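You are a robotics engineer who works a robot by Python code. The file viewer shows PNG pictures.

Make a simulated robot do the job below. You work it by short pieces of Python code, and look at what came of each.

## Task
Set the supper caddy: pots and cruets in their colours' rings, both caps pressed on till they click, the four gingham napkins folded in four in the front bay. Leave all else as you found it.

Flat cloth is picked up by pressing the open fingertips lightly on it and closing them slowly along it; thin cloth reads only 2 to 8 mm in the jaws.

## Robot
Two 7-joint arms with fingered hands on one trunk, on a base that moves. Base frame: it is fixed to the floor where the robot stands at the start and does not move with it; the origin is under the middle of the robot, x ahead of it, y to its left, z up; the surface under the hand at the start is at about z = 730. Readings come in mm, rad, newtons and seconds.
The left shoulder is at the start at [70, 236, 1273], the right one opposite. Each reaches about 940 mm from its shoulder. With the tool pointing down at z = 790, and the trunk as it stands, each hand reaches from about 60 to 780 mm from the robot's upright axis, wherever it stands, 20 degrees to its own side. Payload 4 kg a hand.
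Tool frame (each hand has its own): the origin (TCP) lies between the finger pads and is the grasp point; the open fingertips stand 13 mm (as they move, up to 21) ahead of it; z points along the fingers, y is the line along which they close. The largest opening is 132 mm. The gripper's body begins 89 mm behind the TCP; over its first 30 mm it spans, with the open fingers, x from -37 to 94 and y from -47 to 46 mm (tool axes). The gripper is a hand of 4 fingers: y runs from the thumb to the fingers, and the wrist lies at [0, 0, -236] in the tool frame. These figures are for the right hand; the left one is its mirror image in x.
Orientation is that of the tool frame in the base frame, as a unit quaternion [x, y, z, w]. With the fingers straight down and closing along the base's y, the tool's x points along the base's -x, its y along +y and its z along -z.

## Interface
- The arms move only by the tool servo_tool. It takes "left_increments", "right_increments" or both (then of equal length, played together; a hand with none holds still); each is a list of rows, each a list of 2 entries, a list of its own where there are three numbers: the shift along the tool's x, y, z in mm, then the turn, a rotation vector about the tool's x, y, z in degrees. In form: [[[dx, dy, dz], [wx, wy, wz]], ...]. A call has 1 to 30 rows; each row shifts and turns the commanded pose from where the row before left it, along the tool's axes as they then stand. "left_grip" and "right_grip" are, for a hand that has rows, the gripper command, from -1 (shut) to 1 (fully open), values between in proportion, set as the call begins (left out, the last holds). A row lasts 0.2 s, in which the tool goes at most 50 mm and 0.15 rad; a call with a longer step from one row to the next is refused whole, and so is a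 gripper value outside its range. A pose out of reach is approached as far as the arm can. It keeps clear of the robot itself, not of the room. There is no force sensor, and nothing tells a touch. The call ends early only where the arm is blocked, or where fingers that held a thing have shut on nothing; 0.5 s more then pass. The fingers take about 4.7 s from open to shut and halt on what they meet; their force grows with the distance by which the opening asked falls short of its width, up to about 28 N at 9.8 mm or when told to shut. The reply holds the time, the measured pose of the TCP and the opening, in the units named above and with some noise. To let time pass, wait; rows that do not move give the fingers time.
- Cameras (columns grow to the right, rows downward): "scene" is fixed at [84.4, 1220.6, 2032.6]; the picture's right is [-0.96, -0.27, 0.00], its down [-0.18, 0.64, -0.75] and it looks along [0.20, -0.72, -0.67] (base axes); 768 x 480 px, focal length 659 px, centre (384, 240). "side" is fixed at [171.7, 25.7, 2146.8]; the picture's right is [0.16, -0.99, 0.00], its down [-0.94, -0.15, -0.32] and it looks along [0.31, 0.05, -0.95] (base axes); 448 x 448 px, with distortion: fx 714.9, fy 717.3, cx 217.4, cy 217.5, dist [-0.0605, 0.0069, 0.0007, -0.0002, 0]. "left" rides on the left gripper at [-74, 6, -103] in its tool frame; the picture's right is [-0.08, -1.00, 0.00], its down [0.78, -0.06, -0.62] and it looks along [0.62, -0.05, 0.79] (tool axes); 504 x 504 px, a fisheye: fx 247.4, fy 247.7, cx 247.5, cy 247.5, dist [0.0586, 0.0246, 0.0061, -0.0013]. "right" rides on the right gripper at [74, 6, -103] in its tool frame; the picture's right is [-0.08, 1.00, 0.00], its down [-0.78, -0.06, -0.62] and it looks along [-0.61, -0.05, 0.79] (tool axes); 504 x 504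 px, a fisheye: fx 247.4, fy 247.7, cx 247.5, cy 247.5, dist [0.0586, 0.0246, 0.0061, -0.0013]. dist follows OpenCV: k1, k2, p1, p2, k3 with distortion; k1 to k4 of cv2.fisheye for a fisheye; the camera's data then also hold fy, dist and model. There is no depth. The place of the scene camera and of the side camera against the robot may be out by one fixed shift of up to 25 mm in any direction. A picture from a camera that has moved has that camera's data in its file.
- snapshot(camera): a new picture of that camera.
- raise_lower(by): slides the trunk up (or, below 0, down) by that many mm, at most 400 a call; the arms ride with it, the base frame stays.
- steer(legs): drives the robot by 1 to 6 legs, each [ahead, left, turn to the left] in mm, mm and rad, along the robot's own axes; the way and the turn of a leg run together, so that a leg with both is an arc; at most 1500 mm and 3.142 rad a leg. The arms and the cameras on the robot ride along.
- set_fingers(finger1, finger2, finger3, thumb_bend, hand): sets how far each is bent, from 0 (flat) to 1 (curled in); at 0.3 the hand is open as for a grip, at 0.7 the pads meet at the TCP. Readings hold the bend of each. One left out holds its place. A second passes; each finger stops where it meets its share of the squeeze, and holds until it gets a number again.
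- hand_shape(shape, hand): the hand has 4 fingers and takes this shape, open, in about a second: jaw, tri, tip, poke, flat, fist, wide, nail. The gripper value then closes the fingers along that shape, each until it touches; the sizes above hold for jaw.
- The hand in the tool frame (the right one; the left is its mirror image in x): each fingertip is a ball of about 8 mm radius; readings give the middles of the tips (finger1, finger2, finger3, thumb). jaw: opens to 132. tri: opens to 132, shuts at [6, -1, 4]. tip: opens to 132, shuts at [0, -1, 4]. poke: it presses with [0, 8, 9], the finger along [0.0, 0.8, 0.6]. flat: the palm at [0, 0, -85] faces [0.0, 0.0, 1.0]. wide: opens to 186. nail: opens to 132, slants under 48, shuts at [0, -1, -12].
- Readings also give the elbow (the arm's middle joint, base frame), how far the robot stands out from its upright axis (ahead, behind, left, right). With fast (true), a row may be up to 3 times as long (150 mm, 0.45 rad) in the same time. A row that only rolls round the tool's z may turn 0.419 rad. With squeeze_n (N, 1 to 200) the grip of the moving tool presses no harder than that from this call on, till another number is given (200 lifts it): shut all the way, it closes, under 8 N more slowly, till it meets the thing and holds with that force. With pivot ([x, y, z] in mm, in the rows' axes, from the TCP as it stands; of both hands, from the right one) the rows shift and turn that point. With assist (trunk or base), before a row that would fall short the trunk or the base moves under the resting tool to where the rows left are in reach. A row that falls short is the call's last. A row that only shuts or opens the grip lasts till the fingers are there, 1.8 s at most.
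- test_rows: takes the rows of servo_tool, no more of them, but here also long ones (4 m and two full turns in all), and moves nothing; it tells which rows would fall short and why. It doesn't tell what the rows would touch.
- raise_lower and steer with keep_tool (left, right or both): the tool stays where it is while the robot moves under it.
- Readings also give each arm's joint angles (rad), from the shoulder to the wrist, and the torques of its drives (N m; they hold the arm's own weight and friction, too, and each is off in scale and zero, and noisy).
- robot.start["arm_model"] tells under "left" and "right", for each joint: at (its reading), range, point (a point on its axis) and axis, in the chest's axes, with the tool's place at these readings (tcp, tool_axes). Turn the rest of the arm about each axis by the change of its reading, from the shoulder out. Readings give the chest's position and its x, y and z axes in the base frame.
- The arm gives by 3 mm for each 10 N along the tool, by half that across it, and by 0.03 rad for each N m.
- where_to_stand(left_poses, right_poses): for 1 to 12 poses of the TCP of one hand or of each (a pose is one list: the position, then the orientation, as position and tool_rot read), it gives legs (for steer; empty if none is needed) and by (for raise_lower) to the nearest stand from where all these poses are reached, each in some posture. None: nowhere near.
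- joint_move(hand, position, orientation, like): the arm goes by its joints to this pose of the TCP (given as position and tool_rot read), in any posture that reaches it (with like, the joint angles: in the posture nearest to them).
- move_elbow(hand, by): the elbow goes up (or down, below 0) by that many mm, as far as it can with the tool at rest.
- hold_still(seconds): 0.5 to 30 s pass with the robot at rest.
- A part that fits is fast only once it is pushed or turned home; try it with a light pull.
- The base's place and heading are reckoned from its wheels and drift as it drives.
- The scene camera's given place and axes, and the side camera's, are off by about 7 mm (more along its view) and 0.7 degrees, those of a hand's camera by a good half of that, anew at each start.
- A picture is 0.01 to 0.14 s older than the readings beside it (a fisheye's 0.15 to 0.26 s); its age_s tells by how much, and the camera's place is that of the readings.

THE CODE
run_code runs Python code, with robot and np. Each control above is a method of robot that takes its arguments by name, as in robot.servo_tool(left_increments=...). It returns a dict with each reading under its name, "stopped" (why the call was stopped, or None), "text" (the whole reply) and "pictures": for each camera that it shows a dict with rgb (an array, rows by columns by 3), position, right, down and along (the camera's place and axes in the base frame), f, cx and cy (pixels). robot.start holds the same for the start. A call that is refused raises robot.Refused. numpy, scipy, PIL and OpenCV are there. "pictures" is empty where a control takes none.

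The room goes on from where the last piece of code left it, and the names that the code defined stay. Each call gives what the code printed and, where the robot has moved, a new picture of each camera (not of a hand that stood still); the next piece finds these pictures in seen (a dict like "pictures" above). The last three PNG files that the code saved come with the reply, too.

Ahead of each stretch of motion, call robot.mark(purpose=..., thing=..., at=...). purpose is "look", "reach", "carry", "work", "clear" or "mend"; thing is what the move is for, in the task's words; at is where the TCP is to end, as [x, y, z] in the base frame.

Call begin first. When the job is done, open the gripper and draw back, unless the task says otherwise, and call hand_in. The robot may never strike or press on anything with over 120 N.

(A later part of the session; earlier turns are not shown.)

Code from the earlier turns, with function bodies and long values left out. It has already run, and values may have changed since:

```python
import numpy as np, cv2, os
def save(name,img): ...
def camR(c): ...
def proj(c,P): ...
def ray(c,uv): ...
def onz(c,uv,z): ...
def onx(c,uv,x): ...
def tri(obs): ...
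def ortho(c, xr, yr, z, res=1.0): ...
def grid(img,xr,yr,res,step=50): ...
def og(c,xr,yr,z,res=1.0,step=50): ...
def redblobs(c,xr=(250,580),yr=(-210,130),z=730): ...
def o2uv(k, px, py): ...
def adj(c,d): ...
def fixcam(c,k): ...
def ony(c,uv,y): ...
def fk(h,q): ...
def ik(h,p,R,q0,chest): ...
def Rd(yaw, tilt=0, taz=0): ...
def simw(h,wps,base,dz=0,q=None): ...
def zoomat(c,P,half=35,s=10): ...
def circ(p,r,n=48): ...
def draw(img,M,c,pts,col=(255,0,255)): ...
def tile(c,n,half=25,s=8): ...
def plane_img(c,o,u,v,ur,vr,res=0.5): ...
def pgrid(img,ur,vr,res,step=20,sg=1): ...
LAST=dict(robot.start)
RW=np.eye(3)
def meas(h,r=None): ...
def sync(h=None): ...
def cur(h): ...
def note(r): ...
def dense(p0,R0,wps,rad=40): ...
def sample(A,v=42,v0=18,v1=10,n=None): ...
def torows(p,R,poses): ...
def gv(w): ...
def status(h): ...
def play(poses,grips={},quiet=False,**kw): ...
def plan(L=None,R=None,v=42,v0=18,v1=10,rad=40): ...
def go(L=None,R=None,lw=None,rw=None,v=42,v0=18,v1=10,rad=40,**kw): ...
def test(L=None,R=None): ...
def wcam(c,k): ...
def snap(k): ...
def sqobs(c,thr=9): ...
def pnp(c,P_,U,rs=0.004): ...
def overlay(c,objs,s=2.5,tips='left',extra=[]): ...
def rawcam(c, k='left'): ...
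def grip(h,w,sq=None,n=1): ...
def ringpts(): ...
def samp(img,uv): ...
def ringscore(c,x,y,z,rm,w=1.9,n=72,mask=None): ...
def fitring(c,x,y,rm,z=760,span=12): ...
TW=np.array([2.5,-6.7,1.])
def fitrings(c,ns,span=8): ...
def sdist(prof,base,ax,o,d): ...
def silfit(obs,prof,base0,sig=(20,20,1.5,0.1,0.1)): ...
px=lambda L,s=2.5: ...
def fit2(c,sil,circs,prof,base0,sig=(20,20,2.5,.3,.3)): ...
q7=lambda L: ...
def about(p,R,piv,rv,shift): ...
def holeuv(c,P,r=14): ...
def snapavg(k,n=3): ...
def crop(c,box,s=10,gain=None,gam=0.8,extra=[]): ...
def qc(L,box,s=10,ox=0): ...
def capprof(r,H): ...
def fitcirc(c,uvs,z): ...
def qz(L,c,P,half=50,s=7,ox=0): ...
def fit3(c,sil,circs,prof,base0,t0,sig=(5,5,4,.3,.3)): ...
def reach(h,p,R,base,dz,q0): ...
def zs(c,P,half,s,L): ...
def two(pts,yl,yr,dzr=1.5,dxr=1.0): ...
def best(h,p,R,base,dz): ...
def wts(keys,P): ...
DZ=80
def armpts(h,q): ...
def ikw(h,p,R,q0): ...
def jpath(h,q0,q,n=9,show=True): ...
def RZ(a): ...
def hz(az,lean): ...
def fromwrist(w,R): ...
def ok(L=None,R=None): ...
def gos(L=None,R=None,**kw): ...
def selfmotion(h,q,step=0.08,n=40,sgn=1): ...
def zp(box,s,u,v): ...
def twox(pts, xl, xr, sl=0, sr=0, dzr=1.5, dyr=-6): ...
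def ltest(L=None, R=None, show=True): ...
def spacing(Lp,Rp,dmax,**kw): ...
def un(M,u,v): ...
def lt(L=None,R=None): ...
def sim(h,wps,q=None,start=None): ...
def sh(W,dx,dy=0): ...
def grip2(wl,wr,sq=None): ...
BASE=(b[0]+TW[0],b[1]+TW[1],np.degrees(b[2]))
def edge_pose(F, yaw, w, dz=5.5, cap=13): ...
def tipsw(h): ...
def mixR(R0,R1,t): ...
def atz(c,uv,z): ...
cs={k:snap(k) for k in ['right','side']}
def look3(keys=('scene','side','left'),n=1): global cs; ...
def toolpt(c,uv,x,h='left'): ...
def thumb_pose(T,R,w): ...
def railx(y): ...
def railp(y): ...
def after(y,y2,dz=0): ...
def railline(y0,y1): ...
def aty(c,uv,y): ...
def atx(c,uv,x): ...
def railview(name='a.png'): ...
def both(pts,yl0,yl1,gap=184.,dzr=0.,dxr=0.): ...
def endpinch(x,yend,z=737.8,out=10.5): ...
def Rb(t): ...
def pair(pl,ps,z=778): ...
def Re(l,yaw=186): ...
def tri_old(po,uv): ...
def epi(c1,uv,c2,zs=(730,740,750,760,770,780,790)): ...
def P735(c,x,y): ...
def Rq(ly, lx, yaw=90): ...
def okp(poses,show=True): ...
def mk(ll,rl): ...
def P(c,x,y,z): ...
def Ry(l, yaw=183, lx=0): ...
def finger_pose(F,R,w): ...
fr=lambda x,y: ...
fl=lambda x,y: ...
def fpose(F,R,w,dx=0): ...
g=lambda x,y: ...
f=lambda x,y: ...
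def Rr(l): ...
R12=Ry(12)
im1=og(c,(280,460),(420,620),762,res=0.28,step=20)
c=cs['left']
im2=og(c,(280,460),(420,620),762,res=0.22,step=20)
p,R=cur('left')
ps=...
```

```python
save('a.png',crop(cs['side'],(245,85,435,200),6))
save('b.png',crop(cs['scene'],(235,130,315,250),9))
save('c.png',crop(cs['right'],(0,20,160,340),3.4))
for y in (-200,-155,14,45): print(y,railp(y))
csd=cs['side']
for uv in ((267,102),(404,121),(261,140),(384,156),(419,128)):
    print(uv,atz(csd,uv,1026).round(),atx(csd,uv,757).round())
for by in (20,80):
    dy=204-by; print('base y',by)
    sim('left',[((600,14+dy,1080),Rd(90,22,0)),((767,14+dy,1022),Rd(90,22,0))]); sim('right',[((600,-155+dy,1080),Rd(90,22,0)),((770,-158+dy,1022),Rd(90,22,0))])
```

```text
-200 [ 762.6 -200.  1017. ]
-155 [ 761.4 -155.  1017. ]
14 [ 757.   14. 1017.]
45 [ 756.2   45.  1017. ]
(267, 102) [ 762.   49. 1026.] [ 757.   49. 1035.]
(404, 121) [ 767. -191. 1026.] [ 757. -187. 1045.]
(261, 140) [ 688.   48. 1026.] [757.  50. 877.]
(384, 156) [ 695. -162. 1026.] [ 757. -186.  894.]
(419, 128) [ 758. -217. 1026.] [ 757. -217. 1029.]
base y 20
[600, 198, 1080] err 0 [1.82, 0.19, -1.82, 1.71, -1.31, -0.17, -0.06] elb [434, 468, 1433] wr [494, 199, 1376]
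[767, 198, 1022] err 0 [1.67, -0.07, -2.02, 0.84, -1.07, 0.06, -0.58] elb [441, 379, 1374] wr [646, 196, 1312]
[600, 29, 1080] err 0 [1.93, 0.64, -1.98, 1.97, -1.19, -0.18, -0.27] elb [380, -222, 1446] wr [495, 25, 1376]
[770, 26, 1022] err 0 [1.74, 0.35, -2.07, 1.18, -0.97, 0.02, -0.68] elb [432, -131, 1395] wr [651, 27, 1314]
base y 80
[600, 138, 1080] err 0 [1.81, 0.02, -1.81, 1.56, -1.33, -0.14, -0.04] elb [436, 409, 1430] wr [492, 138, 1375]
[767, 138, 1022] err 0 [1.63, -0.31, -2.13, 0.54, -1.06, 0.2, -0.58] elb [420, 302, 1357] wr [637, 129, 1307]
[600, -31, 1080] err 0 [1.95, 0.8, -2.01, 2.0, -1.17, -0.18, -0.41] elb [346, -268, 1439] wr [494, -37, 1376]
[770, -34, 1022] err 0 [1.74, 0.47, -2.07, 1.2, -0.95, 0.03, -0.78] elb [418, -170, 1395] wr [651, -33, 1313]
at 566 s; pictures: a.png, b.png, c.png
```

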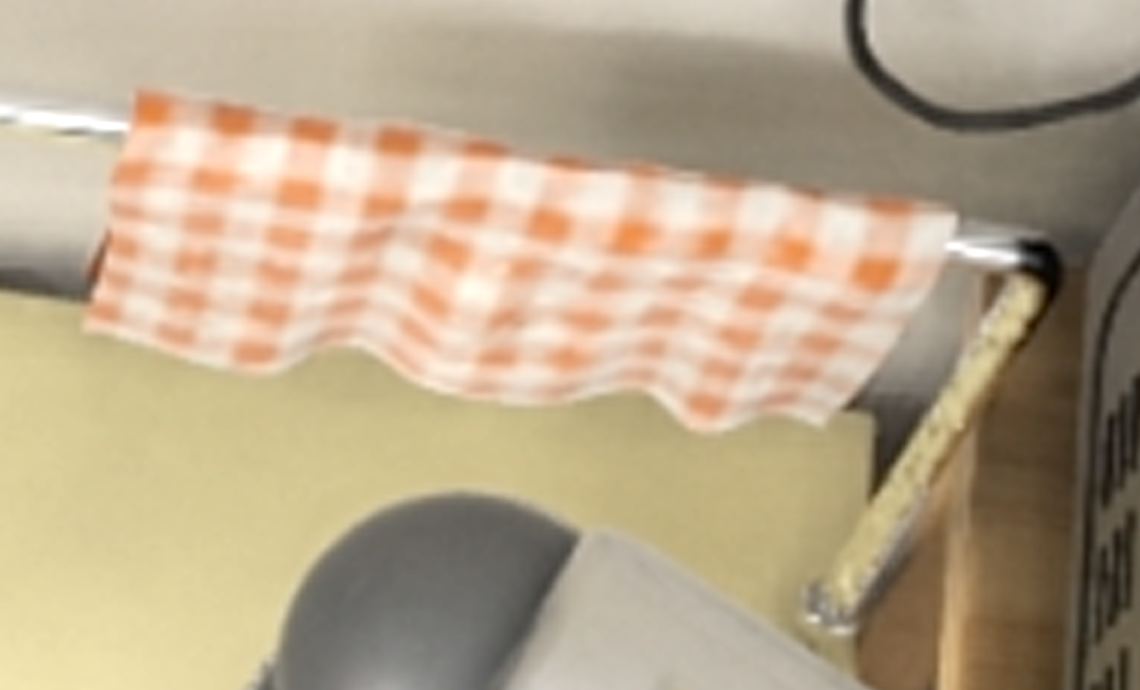

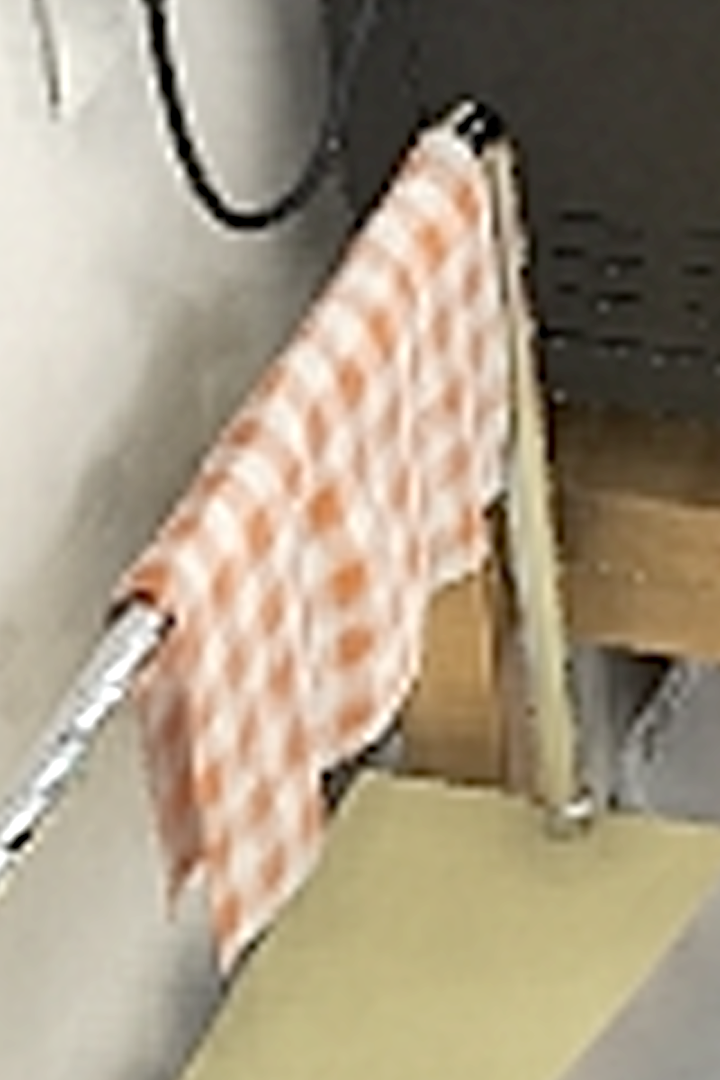

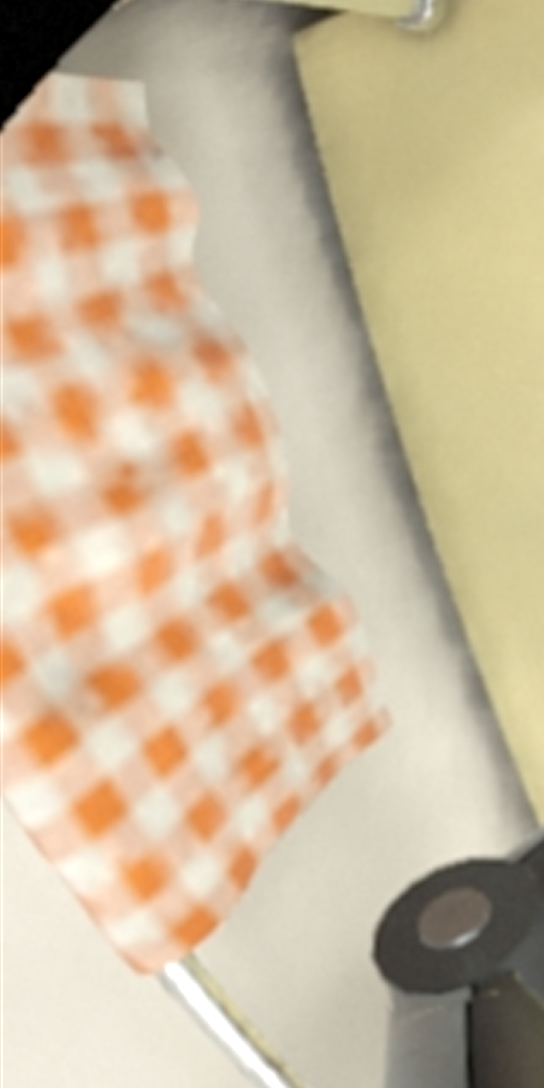

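```python
import inspect
cs=look3(('scene','side','left','right'),3)
save('a.png',cv2.resize(cs['scene']['rgb'],None,fx=1.6,fy=1.6,interpolation=cv2.INTER_CUBIC))
save('b.png',cv2.resize(cs['side']['rgb'],None,fx=2,fy=2,interpolation=cv2.INTER_CUBIC))
save('c.png',np.hstack([cs['left']['rgb'],cs['right']['rgb']]))
status('left');status('right')
print({k:v for k,v in LAST.items() if k not in('text',)})
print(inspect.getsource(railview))
```

```text
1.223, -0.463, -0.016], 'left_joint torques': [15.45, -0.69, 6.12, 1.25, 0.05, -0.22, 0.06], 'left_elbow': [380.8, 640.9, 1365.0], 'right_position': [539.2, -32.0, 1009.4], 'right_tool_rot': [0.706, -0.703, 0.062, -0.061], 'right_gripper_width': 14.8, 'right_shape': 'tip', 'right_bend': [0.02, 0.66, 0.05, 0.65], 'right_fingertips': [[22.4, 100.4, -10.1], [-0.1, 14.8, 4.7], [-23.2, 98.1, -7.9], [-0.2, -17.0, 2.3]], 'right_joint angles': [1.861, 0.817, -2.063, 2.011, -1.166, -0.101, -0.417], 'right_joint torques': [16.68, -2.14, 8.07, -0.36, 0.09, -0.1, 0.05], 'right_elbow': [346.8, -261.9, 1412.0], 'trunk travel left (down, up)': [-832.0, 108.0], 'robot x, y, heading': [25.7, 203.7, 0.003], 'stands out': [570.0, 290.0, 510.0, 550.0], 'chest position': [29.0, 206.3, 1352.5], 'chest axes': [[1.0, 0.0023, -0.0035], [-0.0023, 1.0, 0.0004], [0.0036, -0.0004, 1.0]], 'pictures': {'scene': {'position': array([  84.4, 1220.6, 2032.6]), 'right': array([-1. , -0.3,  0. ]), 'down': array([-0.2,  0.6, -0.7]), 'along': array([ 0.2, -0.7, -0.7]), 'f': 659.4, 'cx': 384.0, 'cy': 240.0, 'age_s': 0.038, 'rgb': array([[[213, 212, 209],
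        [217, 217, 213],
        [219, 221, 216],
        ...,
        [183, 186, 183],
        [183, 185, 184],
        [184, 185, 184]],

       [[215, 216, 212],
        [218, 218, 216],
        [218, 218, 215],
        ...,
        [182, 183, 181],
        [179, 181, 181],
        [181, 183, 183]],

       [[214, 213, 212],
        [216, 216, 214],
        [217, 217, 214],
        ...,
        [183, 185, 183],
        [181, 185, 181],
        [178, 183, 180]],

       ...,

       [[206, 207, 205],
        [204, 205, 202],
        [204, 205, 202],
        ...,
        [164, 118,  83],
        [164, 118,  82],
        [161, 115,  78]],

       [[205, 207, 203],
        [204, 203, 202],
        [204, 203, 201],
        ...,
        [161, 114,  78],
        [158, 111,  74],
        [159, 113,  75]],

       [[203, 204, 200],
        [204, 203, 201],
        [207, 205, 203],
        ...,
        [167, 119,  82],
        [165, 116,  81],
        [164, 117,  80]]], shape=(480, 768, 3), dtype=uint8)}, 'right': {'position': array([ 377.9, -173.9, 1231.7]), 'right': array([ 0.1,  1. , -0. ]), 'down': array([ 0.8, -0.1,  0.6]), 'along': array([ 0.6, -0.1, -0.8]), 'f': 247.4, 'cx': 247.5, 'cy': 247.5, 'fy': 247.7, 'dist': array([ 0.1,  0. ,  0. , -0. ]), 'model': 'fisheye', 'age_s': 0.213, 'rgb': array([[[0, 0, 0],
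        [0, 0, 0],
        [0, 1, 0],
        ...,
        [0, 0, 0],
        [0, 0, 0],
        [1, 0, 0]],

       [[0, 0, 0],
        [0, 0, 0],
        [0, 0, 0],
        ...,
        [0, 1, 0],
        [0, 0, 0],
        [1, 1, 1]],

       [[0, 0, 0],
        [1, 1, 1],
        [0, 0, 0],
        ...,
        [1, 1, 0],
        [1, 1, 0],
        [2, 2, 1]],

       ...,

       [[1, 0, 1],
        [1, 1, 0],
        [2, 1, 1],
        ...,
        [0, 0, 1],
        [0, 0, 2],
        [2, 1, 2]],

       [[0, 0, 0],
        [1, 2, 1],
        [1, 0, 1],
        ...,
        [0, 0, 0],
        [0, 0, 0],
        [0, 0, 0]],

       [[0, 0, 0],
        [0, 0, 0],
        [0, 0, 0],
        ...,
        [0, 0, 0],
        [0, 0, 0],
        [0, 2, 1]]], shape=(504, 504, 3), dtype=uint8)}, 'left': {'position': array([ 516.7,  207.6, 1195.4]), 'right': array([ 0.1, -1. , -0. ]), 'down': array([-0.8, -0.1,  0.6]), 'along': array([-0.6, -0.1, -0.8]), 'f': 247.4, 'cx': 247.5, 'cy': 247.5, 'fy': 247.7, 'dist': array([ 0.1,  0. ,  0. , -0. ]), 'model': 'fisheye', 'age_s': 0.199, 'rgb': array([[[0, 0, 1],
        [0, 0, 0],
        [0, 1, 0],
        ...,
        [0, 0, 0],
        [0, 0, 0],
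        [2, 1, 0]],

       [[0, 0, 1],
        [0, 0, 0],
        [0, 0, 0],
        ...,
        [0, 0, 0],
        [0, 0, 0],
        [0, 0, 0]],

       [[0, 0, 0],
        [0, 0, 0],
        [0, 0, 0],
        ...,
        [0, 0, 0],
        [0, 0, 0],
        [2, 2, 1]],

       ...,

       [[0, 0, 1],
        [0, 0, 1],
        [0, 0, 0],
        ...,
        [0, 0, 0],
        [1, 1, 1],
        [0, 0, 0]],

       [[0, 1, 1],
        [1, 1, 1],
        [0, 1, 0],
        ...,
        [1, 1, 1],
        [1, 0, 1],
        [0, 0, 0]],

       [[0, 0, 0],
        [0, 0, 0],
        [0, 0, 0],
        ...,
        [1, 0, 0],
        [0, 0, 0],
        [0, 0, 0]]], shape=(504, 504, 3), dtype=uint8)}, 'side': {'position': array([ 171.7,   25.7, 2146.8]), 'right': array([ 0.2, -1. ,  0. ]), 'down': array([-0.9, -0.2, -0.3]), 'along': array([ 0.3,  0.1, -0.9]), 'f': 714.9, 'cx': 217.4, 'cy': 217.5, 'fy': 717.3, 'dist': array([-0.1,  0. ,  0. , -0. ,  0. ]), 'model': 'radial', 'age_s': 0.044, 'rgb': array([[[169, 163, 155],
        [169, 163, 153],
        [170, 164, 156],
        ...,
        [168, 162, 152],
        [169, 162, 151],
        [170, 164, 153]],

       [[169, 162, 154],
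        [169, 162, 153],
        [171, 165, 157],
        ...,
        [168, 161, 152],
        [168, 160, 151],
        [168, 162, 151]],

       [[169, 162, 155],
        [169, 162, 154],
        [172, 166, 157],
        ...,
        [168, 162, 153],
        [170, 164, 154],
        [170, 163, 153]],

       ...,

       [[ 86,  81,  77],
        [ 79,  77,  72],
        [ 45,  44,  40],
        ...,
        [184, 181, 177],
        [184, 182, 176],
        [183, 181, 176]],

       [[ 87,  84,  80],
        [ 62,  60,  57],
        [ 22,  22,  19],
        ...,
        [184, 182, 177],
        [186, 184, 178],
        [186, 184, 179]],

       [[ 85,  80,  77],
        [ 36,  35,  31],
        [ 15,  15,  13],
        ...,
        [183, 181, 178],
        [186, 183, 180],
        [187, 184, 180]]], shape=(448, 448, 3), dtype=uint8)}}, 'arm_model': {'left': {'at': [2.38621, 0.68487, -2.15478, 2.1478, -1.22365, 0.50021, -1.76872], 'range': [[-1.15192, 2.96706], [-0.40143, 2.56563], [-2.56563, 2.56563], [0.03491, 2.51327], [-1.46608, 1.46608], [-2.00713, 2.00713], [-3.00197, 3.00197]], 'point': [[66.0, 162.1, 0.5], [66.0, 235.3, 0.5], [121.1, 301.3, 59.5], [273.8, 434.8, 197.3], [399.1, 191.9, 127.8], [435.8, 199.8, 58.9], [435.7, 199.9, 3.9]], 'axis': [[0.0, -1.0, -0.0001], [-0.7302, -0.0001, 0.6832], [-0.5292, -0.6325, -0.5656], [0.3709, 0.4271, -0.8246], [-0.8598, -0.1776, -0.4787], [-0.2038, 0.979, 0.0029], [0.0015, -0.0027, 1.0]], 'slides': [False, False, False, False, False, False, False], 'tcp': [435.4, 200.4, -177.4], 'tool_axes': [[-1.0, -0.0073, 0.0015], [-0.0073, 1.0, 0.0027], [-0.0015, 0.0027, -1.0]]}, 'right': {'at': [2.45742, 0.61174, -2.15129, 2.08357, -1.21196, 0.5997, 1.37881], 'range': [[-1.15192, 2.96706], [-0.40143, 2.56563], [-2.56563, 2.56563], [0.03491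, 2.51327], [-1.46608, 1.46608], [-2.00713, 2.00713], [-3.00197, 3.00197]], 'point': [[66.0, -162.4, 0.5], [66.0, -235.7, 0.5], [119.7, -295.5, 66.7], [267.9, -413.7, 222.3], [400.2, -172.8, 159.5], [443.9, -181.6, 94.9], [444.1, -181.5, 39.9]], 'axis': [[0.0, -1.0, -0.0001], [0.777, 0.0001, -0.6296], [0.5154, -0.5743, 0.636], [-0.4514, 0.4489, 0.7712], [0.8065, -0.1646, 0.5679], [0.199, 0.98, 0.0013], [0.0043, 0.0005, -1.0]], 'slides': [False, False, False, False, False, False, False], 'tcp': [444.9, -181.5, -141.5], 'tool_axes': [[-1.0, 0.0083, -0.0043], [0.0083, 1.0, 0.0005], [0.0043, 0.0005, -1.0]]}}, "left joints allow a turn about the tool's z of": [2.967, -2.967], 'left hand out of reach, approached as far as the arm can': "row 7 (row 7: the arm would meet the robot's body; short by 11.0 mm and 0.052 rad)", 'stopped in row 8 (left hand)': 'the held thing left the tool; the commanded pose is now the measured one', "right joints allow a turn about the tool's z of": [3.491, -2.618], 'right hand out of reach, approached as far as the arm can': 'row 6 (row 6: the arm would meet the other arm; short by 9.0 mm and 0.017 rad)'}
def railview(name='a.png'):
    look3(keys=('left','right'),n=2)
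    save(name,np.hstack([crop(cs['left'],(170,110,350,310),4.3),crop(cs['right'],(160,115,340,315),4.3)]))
at 566 s; pictures: a.png, b.png, c.png
```

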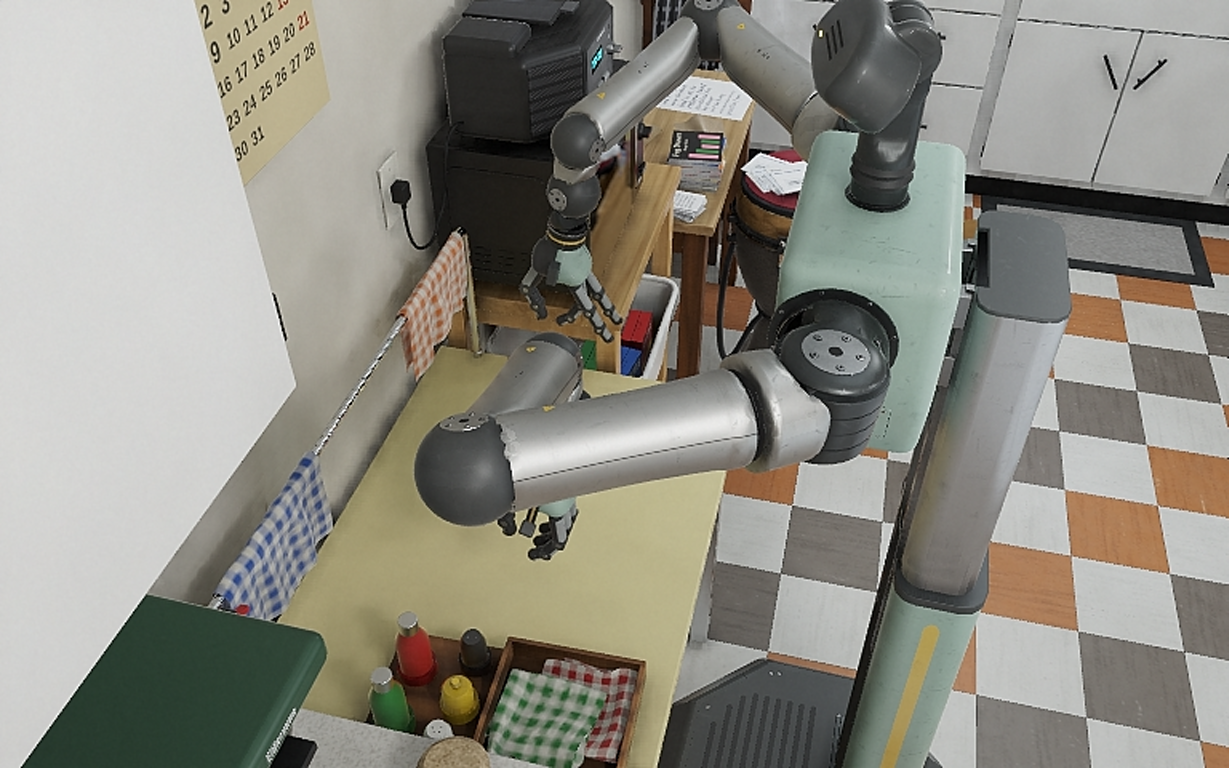

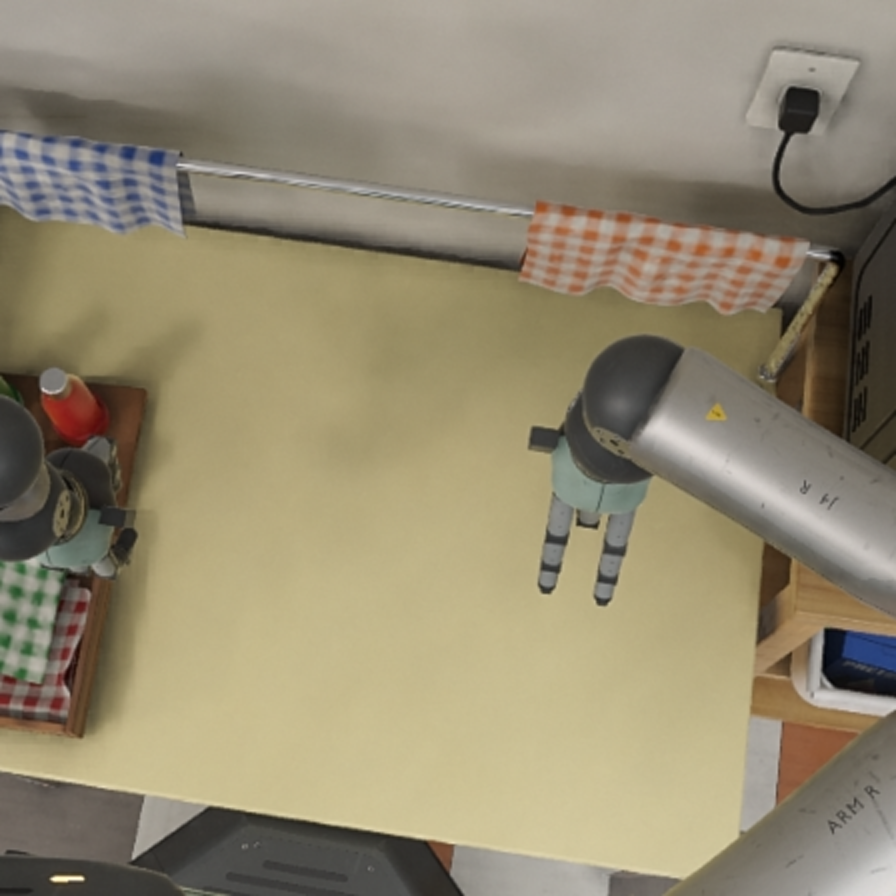

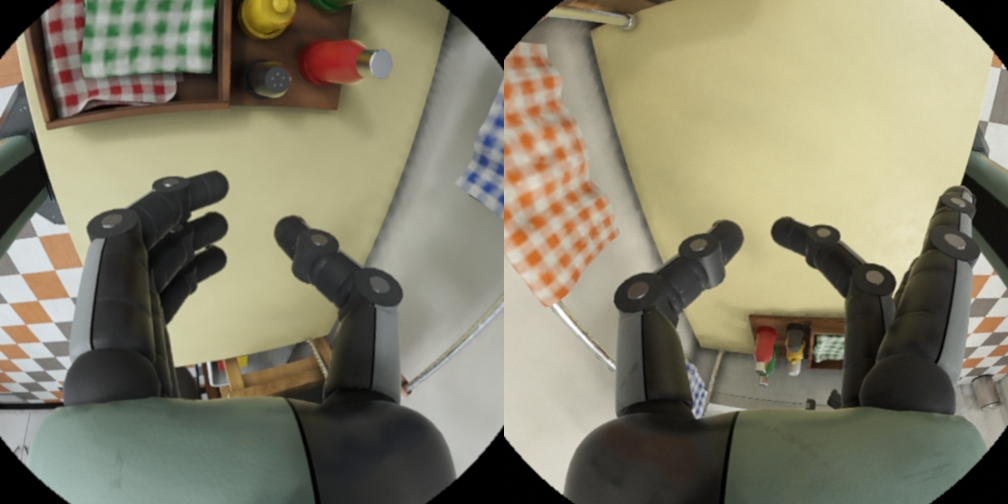

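```python
c=cs['scene']
save('a.png',crop(c,(240,0,440,230),5))
for uv in [(428,148),(445,52),(578,57),(612,8),(450,120),(575,140)]:
    u=np.array(uv)/1.6
    print(uv,[np.round(aty(c,u,y)).tolist() for y in (-276,-320,-360)])
```

```text
(428, 148) [[836.0, -276.0, 1134.0], [858.0, -320.0, 1107.0], [878.0, -360.0, 1083.0]]
(445, 52) [[784.0, -276.0, 1314.0], [804.0, -320.0, 1293.0], [823.0, -360.0, 1274.0]]
(578, 57) [[559.0, -276.0, 1332.0], [572.0, -320.0, 1312.0], [585.0, -360.0, 1293.0]]
(612, 8) [[503.0, -276.0, 1416.0], [515.0, -320.0, 1398.0], [526.0, -360.0, 1381.0]]
(450, 120) [[789.0, -276.0, 1194.0], [809.0, -320.0, 1169.0], [828.0, -360.0, 1146.0]]
(575, 140) [[567.0, -276.0, 1187.0], [582.0, -320.0, 1162.0], [594.0, -360.0, 1140.0]]
at 566 s; pictures: a.png
```

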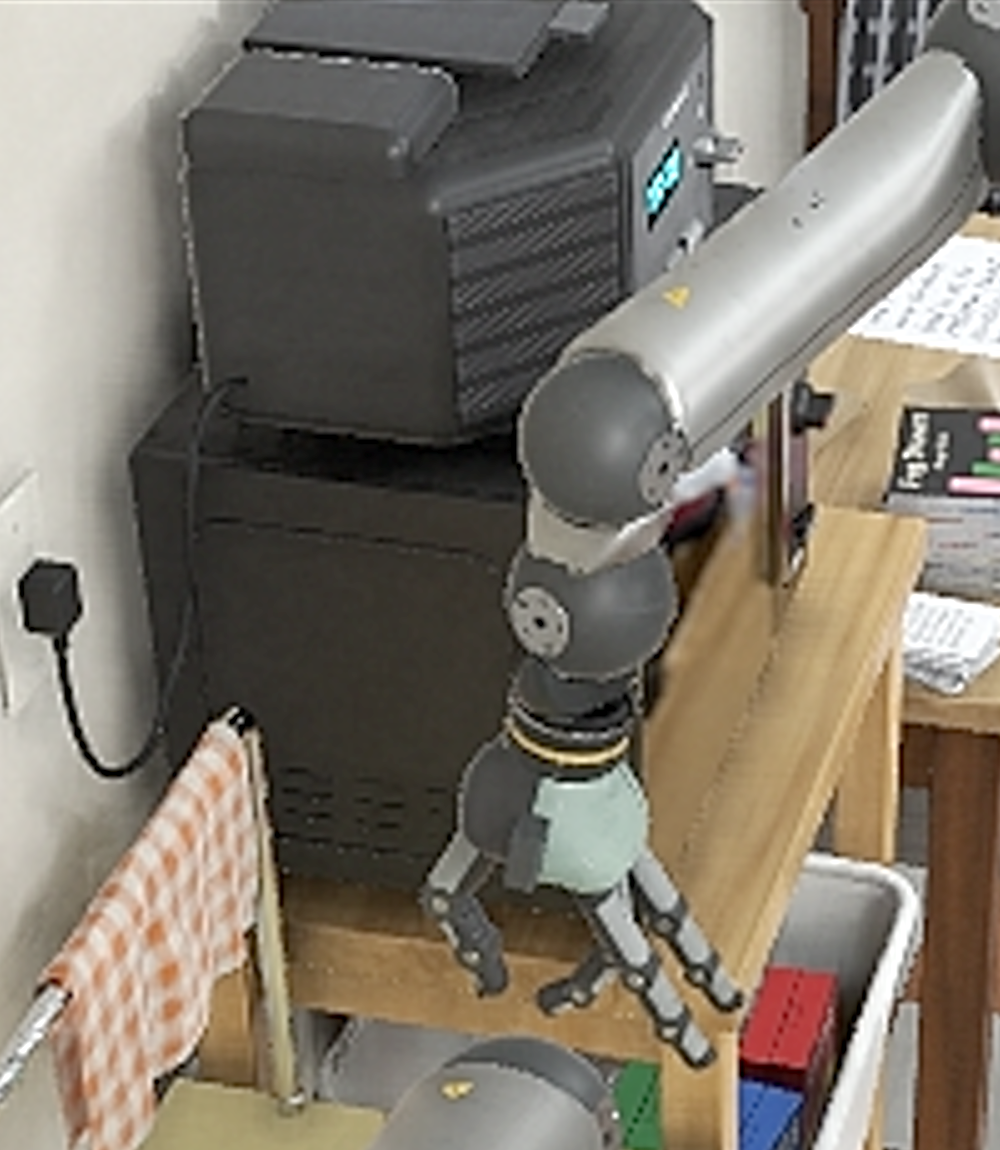

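```python
print(BASE,DZ)
B0=list(BASE)
for by in (30,50):
    BASE=[25.7,by,0.17]
    print('base y',by)
    R22=Rd(90,22,0)
    sim('right',[((541,-38,1011),Rd(90,10,0)),((640,-110,1085),Rd(90,18,0)),((746,-162,1078),R22),((770,-162,1020),R22),((722,-150,1105),R22),((610,-80,1080),Rd(90,15,0))])
    sim('left',[((449,by+166,960),Rd(90,15,0)),((620,90,1075),Rd(90,18,0)),((744,20,1078),R22),((767,20,1020),R22),((722,34,1105),R22),((610,104,1080),Rd(90,15,0))])
BASE=B0
```

```text
(np.float64(28.3), np.float64(197.0), np.float64(0.17188733853924698)) 80
base y 30
[541, -38, 1011] err 0 [1.78, 0.35, -1.95, 1.85, -1.21, -0.06, -0.09] elb [427, -297, 1413] wr [491, -39, 1322]
[640, -110, 1085] err 0 [1.91, 0.5, -1.97, 1.72, -1.19, -0.03, -0.36] elb [401, -345, 1449] wr [545, -111, 1385]
[746, -162, 1078] err 0 [1.86, 0.45, -2.05, 1.34, -1.05, 0.03, -0.66] elb [411, -332, 1432] wr [626, -161, 1369]
[770, -162, 1020] err 0 [1.74, 0.38, -2.08, 1.18, -0.95, 0.03, -0.71] elb [426, -309, 1395] wr [650, -161, 1311]
[722, -150, 1105] err 0 [1.91, 0.48, -2.02, 1.45, -1.11, 0.02, -0.58] elb [402, -340, 1450] wr [603, -149, 1396]
[610, -80, 1080] err 0 [1.91, 0.44, -1.95, 1.76, -1.22, 0.01, -0.26] elb [408, -326, 1451] wr [528, -80, 1384]
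[449, 196, 960] err 0 [1.65, 0.67, -2.02, 2.27, -1.21, -0.45, -0.03] elb [383, 460, 1365] wr [403, 197, 1265]
[620, 90, 1075] err 0 [1.82, 0.32, -1.85, 1.67, -1.28, -0.09, -0.23] elb [424, 348, 1429] wr [529, 92, 1376]
[744, 20, 1078] err 0 [1.77, -0.04, -1.94, 0.98, -1.16, 0.05, -0.51] elb [436, 225, 1411] wr [623, 18, 1369]
[767, 20, 1020] err 0 [1.65, -0.12, -2.02, 0.77, -1.07, 0.07, -0.6] elb [436, 197, 1368] wr [645, 17, 1310]
[722, 34, 1105] err 0 [1.83, 0.05, -1.9, 1.16, -1.21, 0.02, -0.44] elb [433, 256, 1434] wr [603, 33, 1396]
[610, 104, 1080] err 0 [1.84, 0.35, -1.86, 1.69, -1.29, -0.02, -0.24] elb [420, 359, 1436] wr [530, 104, 1384]
base y 50
[541, -38, 1011] err 0 [1.79, 0.41, -1.96, 1.88, -1.2, -0.07, -0.12] elb [421, -296, 1414] wr [492, -39, 1322]
[640, -110, 1085] err 0 [1.92, 0.55, -1.98, 1.73, -1.18, -0.03, -0.39] elb [393, -340, 1448] wr [545, -111, 1385]
[746, -162, 1078] err 0 [1.86, 0.49, -2.05, 1.34, -1.04, 0.03, -0.69] elb [406, -325, 1431] wr [626, -161, 1369]
[770, -162, 1020] err 0 [1.74, 0.42, -2.09, 1.18, -0.94, 0.03, -0.74] elb [421, -302, 1395] wr [650, -160, 1311]
[722, -150, 1105] err 0 [1.92, 0.52, -2.02, 1.46, -1.1, 0.02, -0.62] elb [396, -334, 1449] wr [603, -149, 1396]
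[610, -80, 1080] err 0 [1.91, 0.49, -1.96, 1.78, -1.22, 0.0, -0.29] elb [401, -323, 1451] wr [528, -80, 1384]
[449, 216, 960] err 0 [1.65, 0.67, -2.02, 2.27, -1.21, -0.45, -0.03] elb [383, 480, 1365] wr [403, 217, 1265]
[620, 90, 1075] err 0 [1.81, 0.27, -1.84, 1.64, -1.29, -0.08, -0.21] elb [429, 350, 1429] wr [529, 91, 1376]
[744, 20, 1078] err 0 [1.76, -0.1, -1.96, 0.91, -1.17, 0.07, -0.51] elb [433, 223, 1408] wr [622, 17, 1368]
[767, 20, 1020] err 0 [1.64, -0.19, -2.05, 0.68, -1.07, 0.11, -0.6] elb [430, 192, 1363] wr [643, 15, 1309]
[722, 34, 1105] err 0 [1.83, -0.0, -1.91, 1.1, -1.21, 0.04, -0.44] elb [432, 255, 1433] wr [602, 33, 1396]
[610, 104, 1080] err 0 [1.84, 0.3, -1.85, 1.66, -1.29, -0.01, -0.22] elb [424, 361, 1437] wr [530, 104, 1384]
at 566 s; pictures: none, as the robot has not moved
```

```python
c=cs['side']
print([atz(c,np.array(uv)/2,856).round().tolist() for uv in [(862,255),(848,440)]])
BASE=[25.7,84,0.17]
RO=Rq(-8,-22)
sim('left',[((449,250,960),Rd(90,15,0)),((620,110,1075),Rq(-5,-18)),((744,20,1078),RO),((767,20,1020),RO)])
sim('right',[((541,-158,1011),Rd(90,10,0)),((640,-150,1085),Rq(-5,-18)),((746,-162,1078),RO),((770,-162,1020),RO)],q=[1.78,0.5,-1.95,1.85,-1.21,-0.06,-0.09])
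BASE=B0
robot.mark(purpose='reach',thing='orange napkin',at=[744,20,1078])
note(robot.hand_shape(shape='tip',hand='left'))
r=note(robot.steer(legs=[[0,-120,0]]))
print(r['stopped'],r['robot x, y, heading'])
sync(); status('left'); status('right')
```

```text
[[853.0, -280.0, 856.0], [657.0, -281.0, 856.0]]
[449, 250, 960] err 0 [1.65, 0.67, -2.02, 2.27, -1.21, -0.45, -0.03] elb [383, 514, 1365] wr [403, 251, 1265]
[620, 110, 1075] err 0 [1.79, 0.31, -1.82, 1.66, -1.22, -0.09, -0.22] elb [427, 397, 1423] wr [529, 139, 1375]
[744, 20, 1078] err 0 [1.74, -0.06, -1.9, 0.94, -1.07, 0.07, -0.5] elb [436, 269, 1402] wr [622, 60, 1365]
[767, 20, 1020] err 0 [1.62, -0.15, -1.99, 0.73, -0.98, 0.12, -0.58] elb [433, 239, 1360] wr [642, 57, 1306]
[541, -158, 1011] err 0 [1.84, 0.82, -2.04, 1.99, -1.18, -0.1, -0.44] elb [347, -387, 1408] wr [493, -161, 1322]
[640, -150, 1085] err 0 [1.93, 0.66, -2.01, 1.75, -1.24, -0.07, -0.5] elb [374, -340, 1445] wr [547, -126, 1385]
[746, -162, 1078] err 0 [1.86, 0.47, -2.06, 1.32, -1.14, -0.04, -0.71] elb [409, -283, 1432] wr [631, -121, 1368]
[770, -162, 1020] err 0 [1.74, 0.4, -2.1, 1.15, -1.03, -0.04, -0.77] elb [424, -260, 1395] wr [654, -122, 1310]
None [23.8, 85.8, -0.002]
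left at [448.7 246.8 959.7] off cmd [0. 0. 0.] ang 0.0 w 131.2 bend [0.02, 0.3, 0.01, 0.3] q [1.66, 0.68, -2.02, 2.29, -1.22, -0.46, -0.01] elb [381.0, 518.0, 1365.0] t 569.0
right at [ 541.7 -162.2 1010.1] off cmd [0. 0. 0.] ang 0.0 w 14.8 bend [0.02, 0.66, 0.05, 0.65] q [1.86, 0.82, -2.06, 2.01, -1.17, -0.1, -0.42] elb [347.0, -385.0, 1412.0] t 569.0
at 569 s; pictures: scene, right, left, side
```

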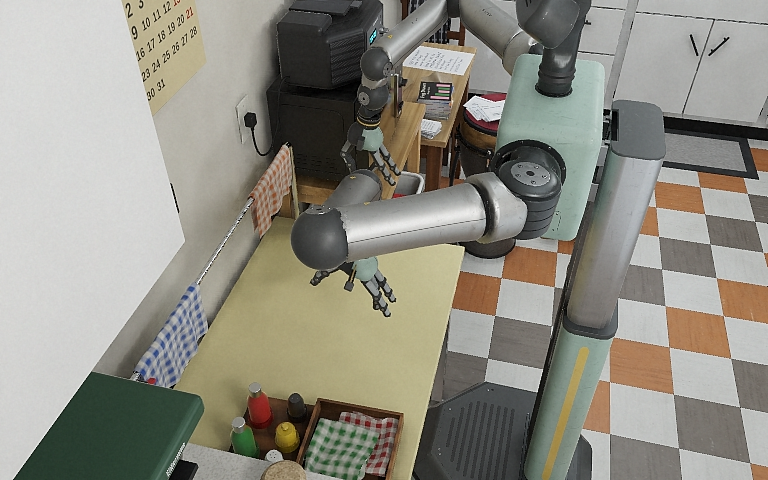

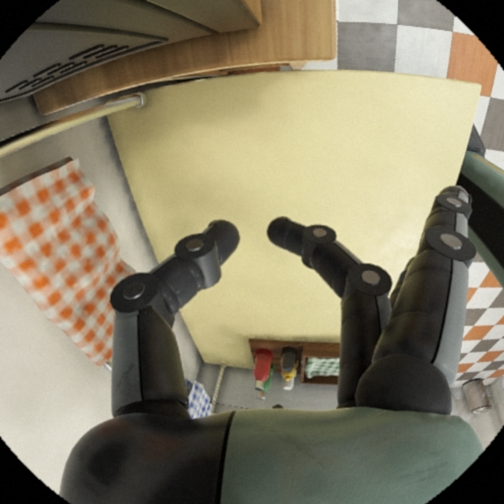

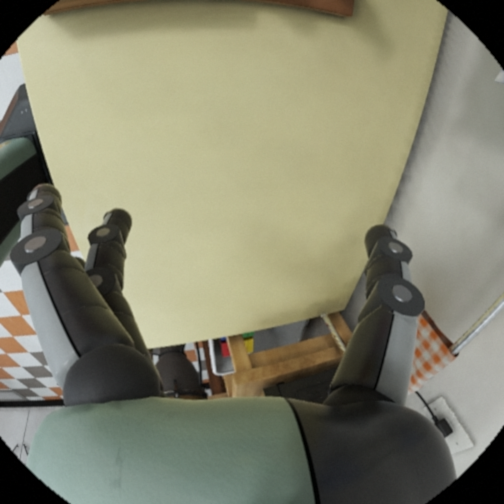

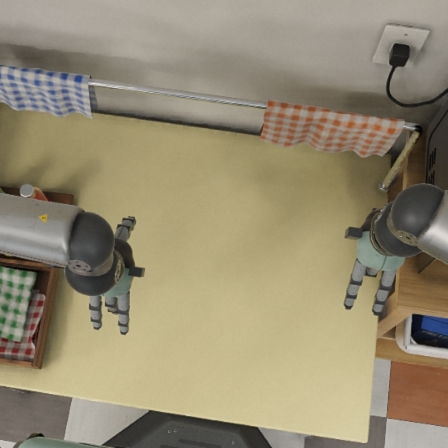

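```python
BASE=[23.8,85.8,-0.1]
c0R=snapavg('right',3)
RO=Rq(-8,-24)
PL=np.array([763,18,1019.]); PR=np.array([767,-166,1019.])
zt=RO[:,2]
def pre(P,d): return P-zt*(4.5+d)
Lw=[((600,120,1065),Rq(-5,-20)),(pre(PL,62),RO)]
Rw=[((640,-158,1068),Rq(-6,-18)),(pre(PR,62),RO)]
print(Lw[-1][0],Rw[-1][0])
pl=plan(Lw,Rw)
if okp(pl):
    robot.mark(purpose='reach',thing='orange napkin',at=Lw[-1][0].round().tolist())
    play(pl,{'left':gv(46),'right':gv(46)})
    railview('a.png')
    save('b.png',crop(c0R,(0,140,160,380),4))
```

```text
[ 736.    27.  1079.1] [ 740.  -157.  1079.1]
left at [ 736.8   27.4 1079.2] off cmd [0.8 0.4 0.1] ang 0.1 w 46.0 bend [0.01, 0.56, 0.02, 0.56] q [1.74, 0.04, -1.84, 1.14, -1.09, -0.05, -0.44] elb [438.0, 305.0, 1404.0] t 572.0
right at [ 740.2 -156.5 1079.2] off cmd [0.2 0.5 0.1] ang 0.3 w 45.6 bend [0.02, 0.56, 0.05, 0.56] q [1.88, 0.49, -2.06, 1.42, -1.14, -0.1, -0.64] elb [404.0, -290.0, 1436.0] t 572.0
at 572 s; pictures: scene, right, left, side, a.png, b.png
```

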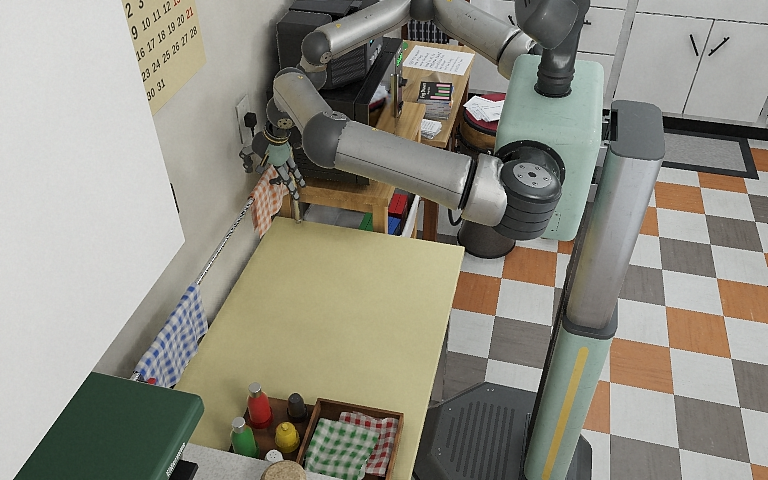

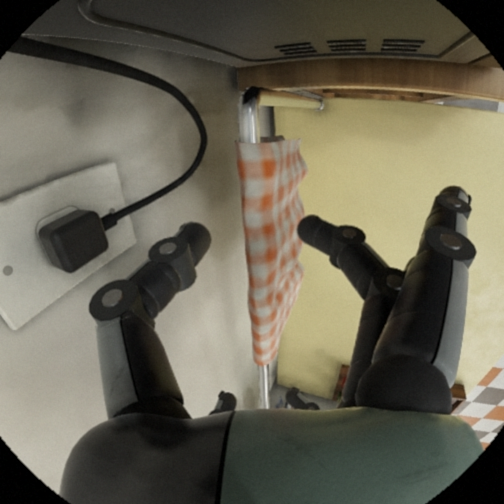

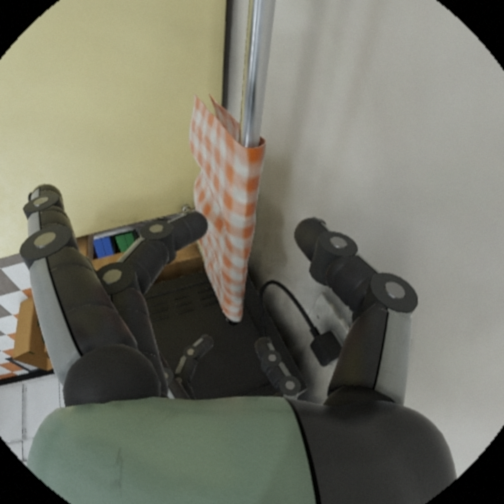

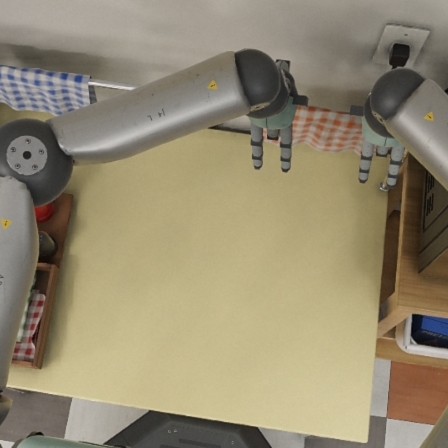

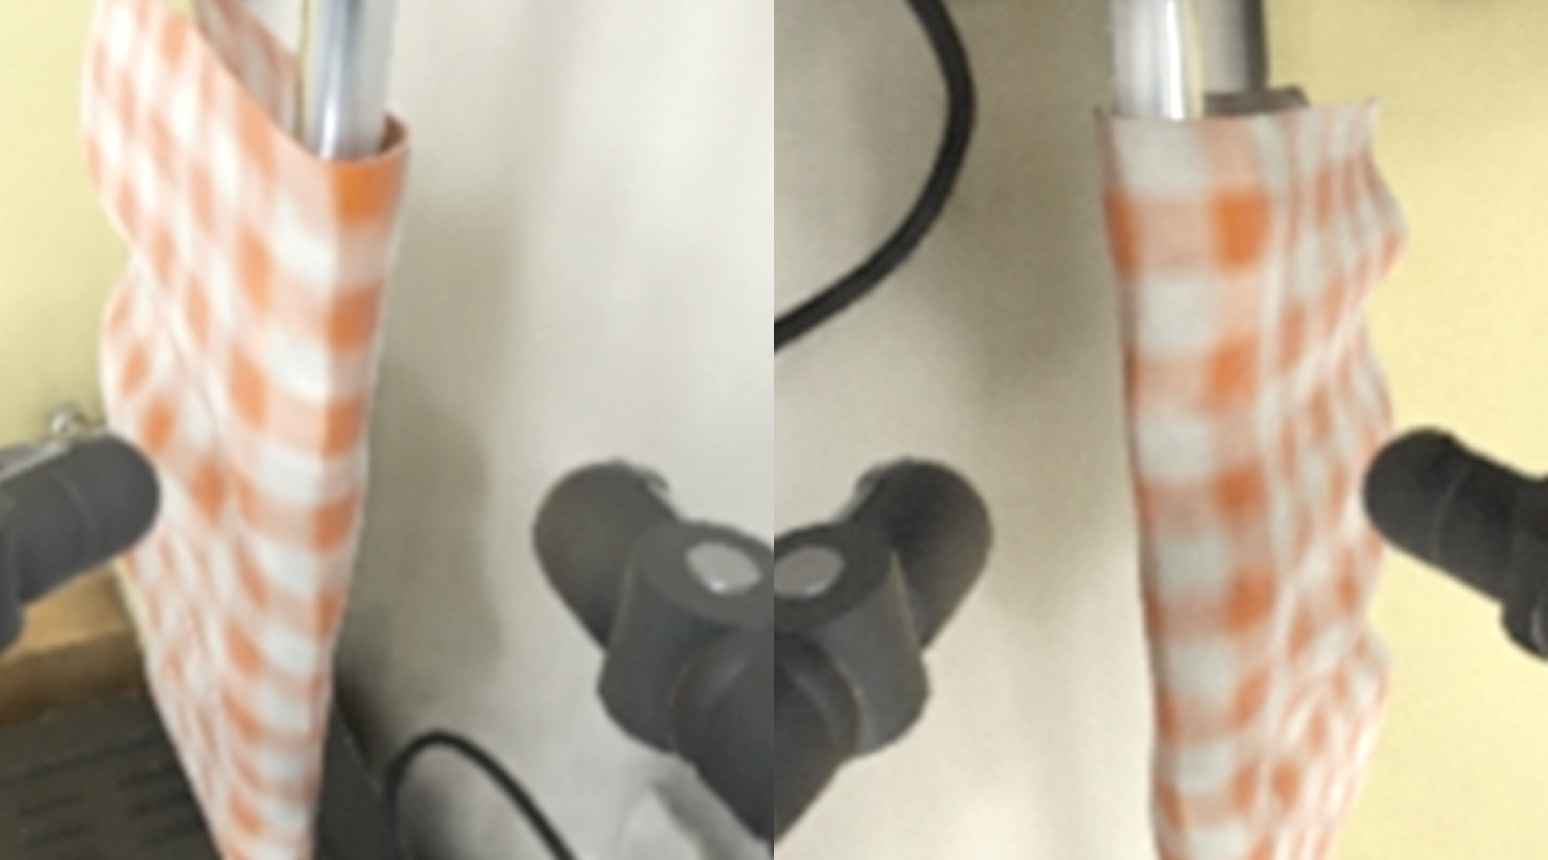

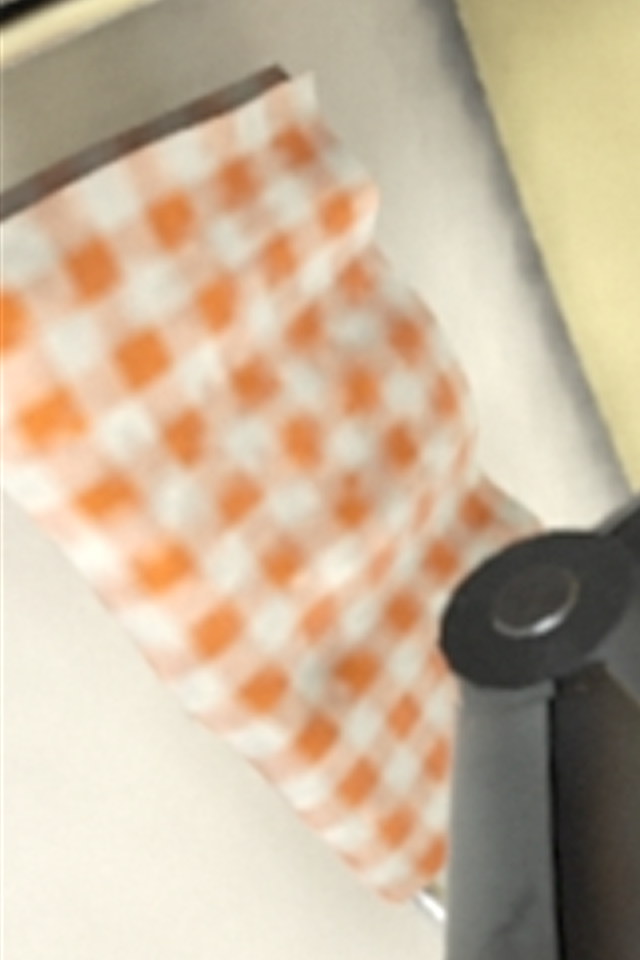

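```python
cs=look3(('scene','side','left','right'),4)
save('a.png',crop(cs['left'],(180,80,290,200),8))
save('b.png',crop(cs['scene'],(235,160,300,250),11))
save('c.png',crop(cs['right'],(225,120,325,380),4.2))
print(cs['left']['position'],cs['right']['position'])
```

```text
[ 691.1  111.5 1161. ] [ 691.4 -215.7 1180.4]
at 572 s; pictures: a.png, b.png, c.png
```

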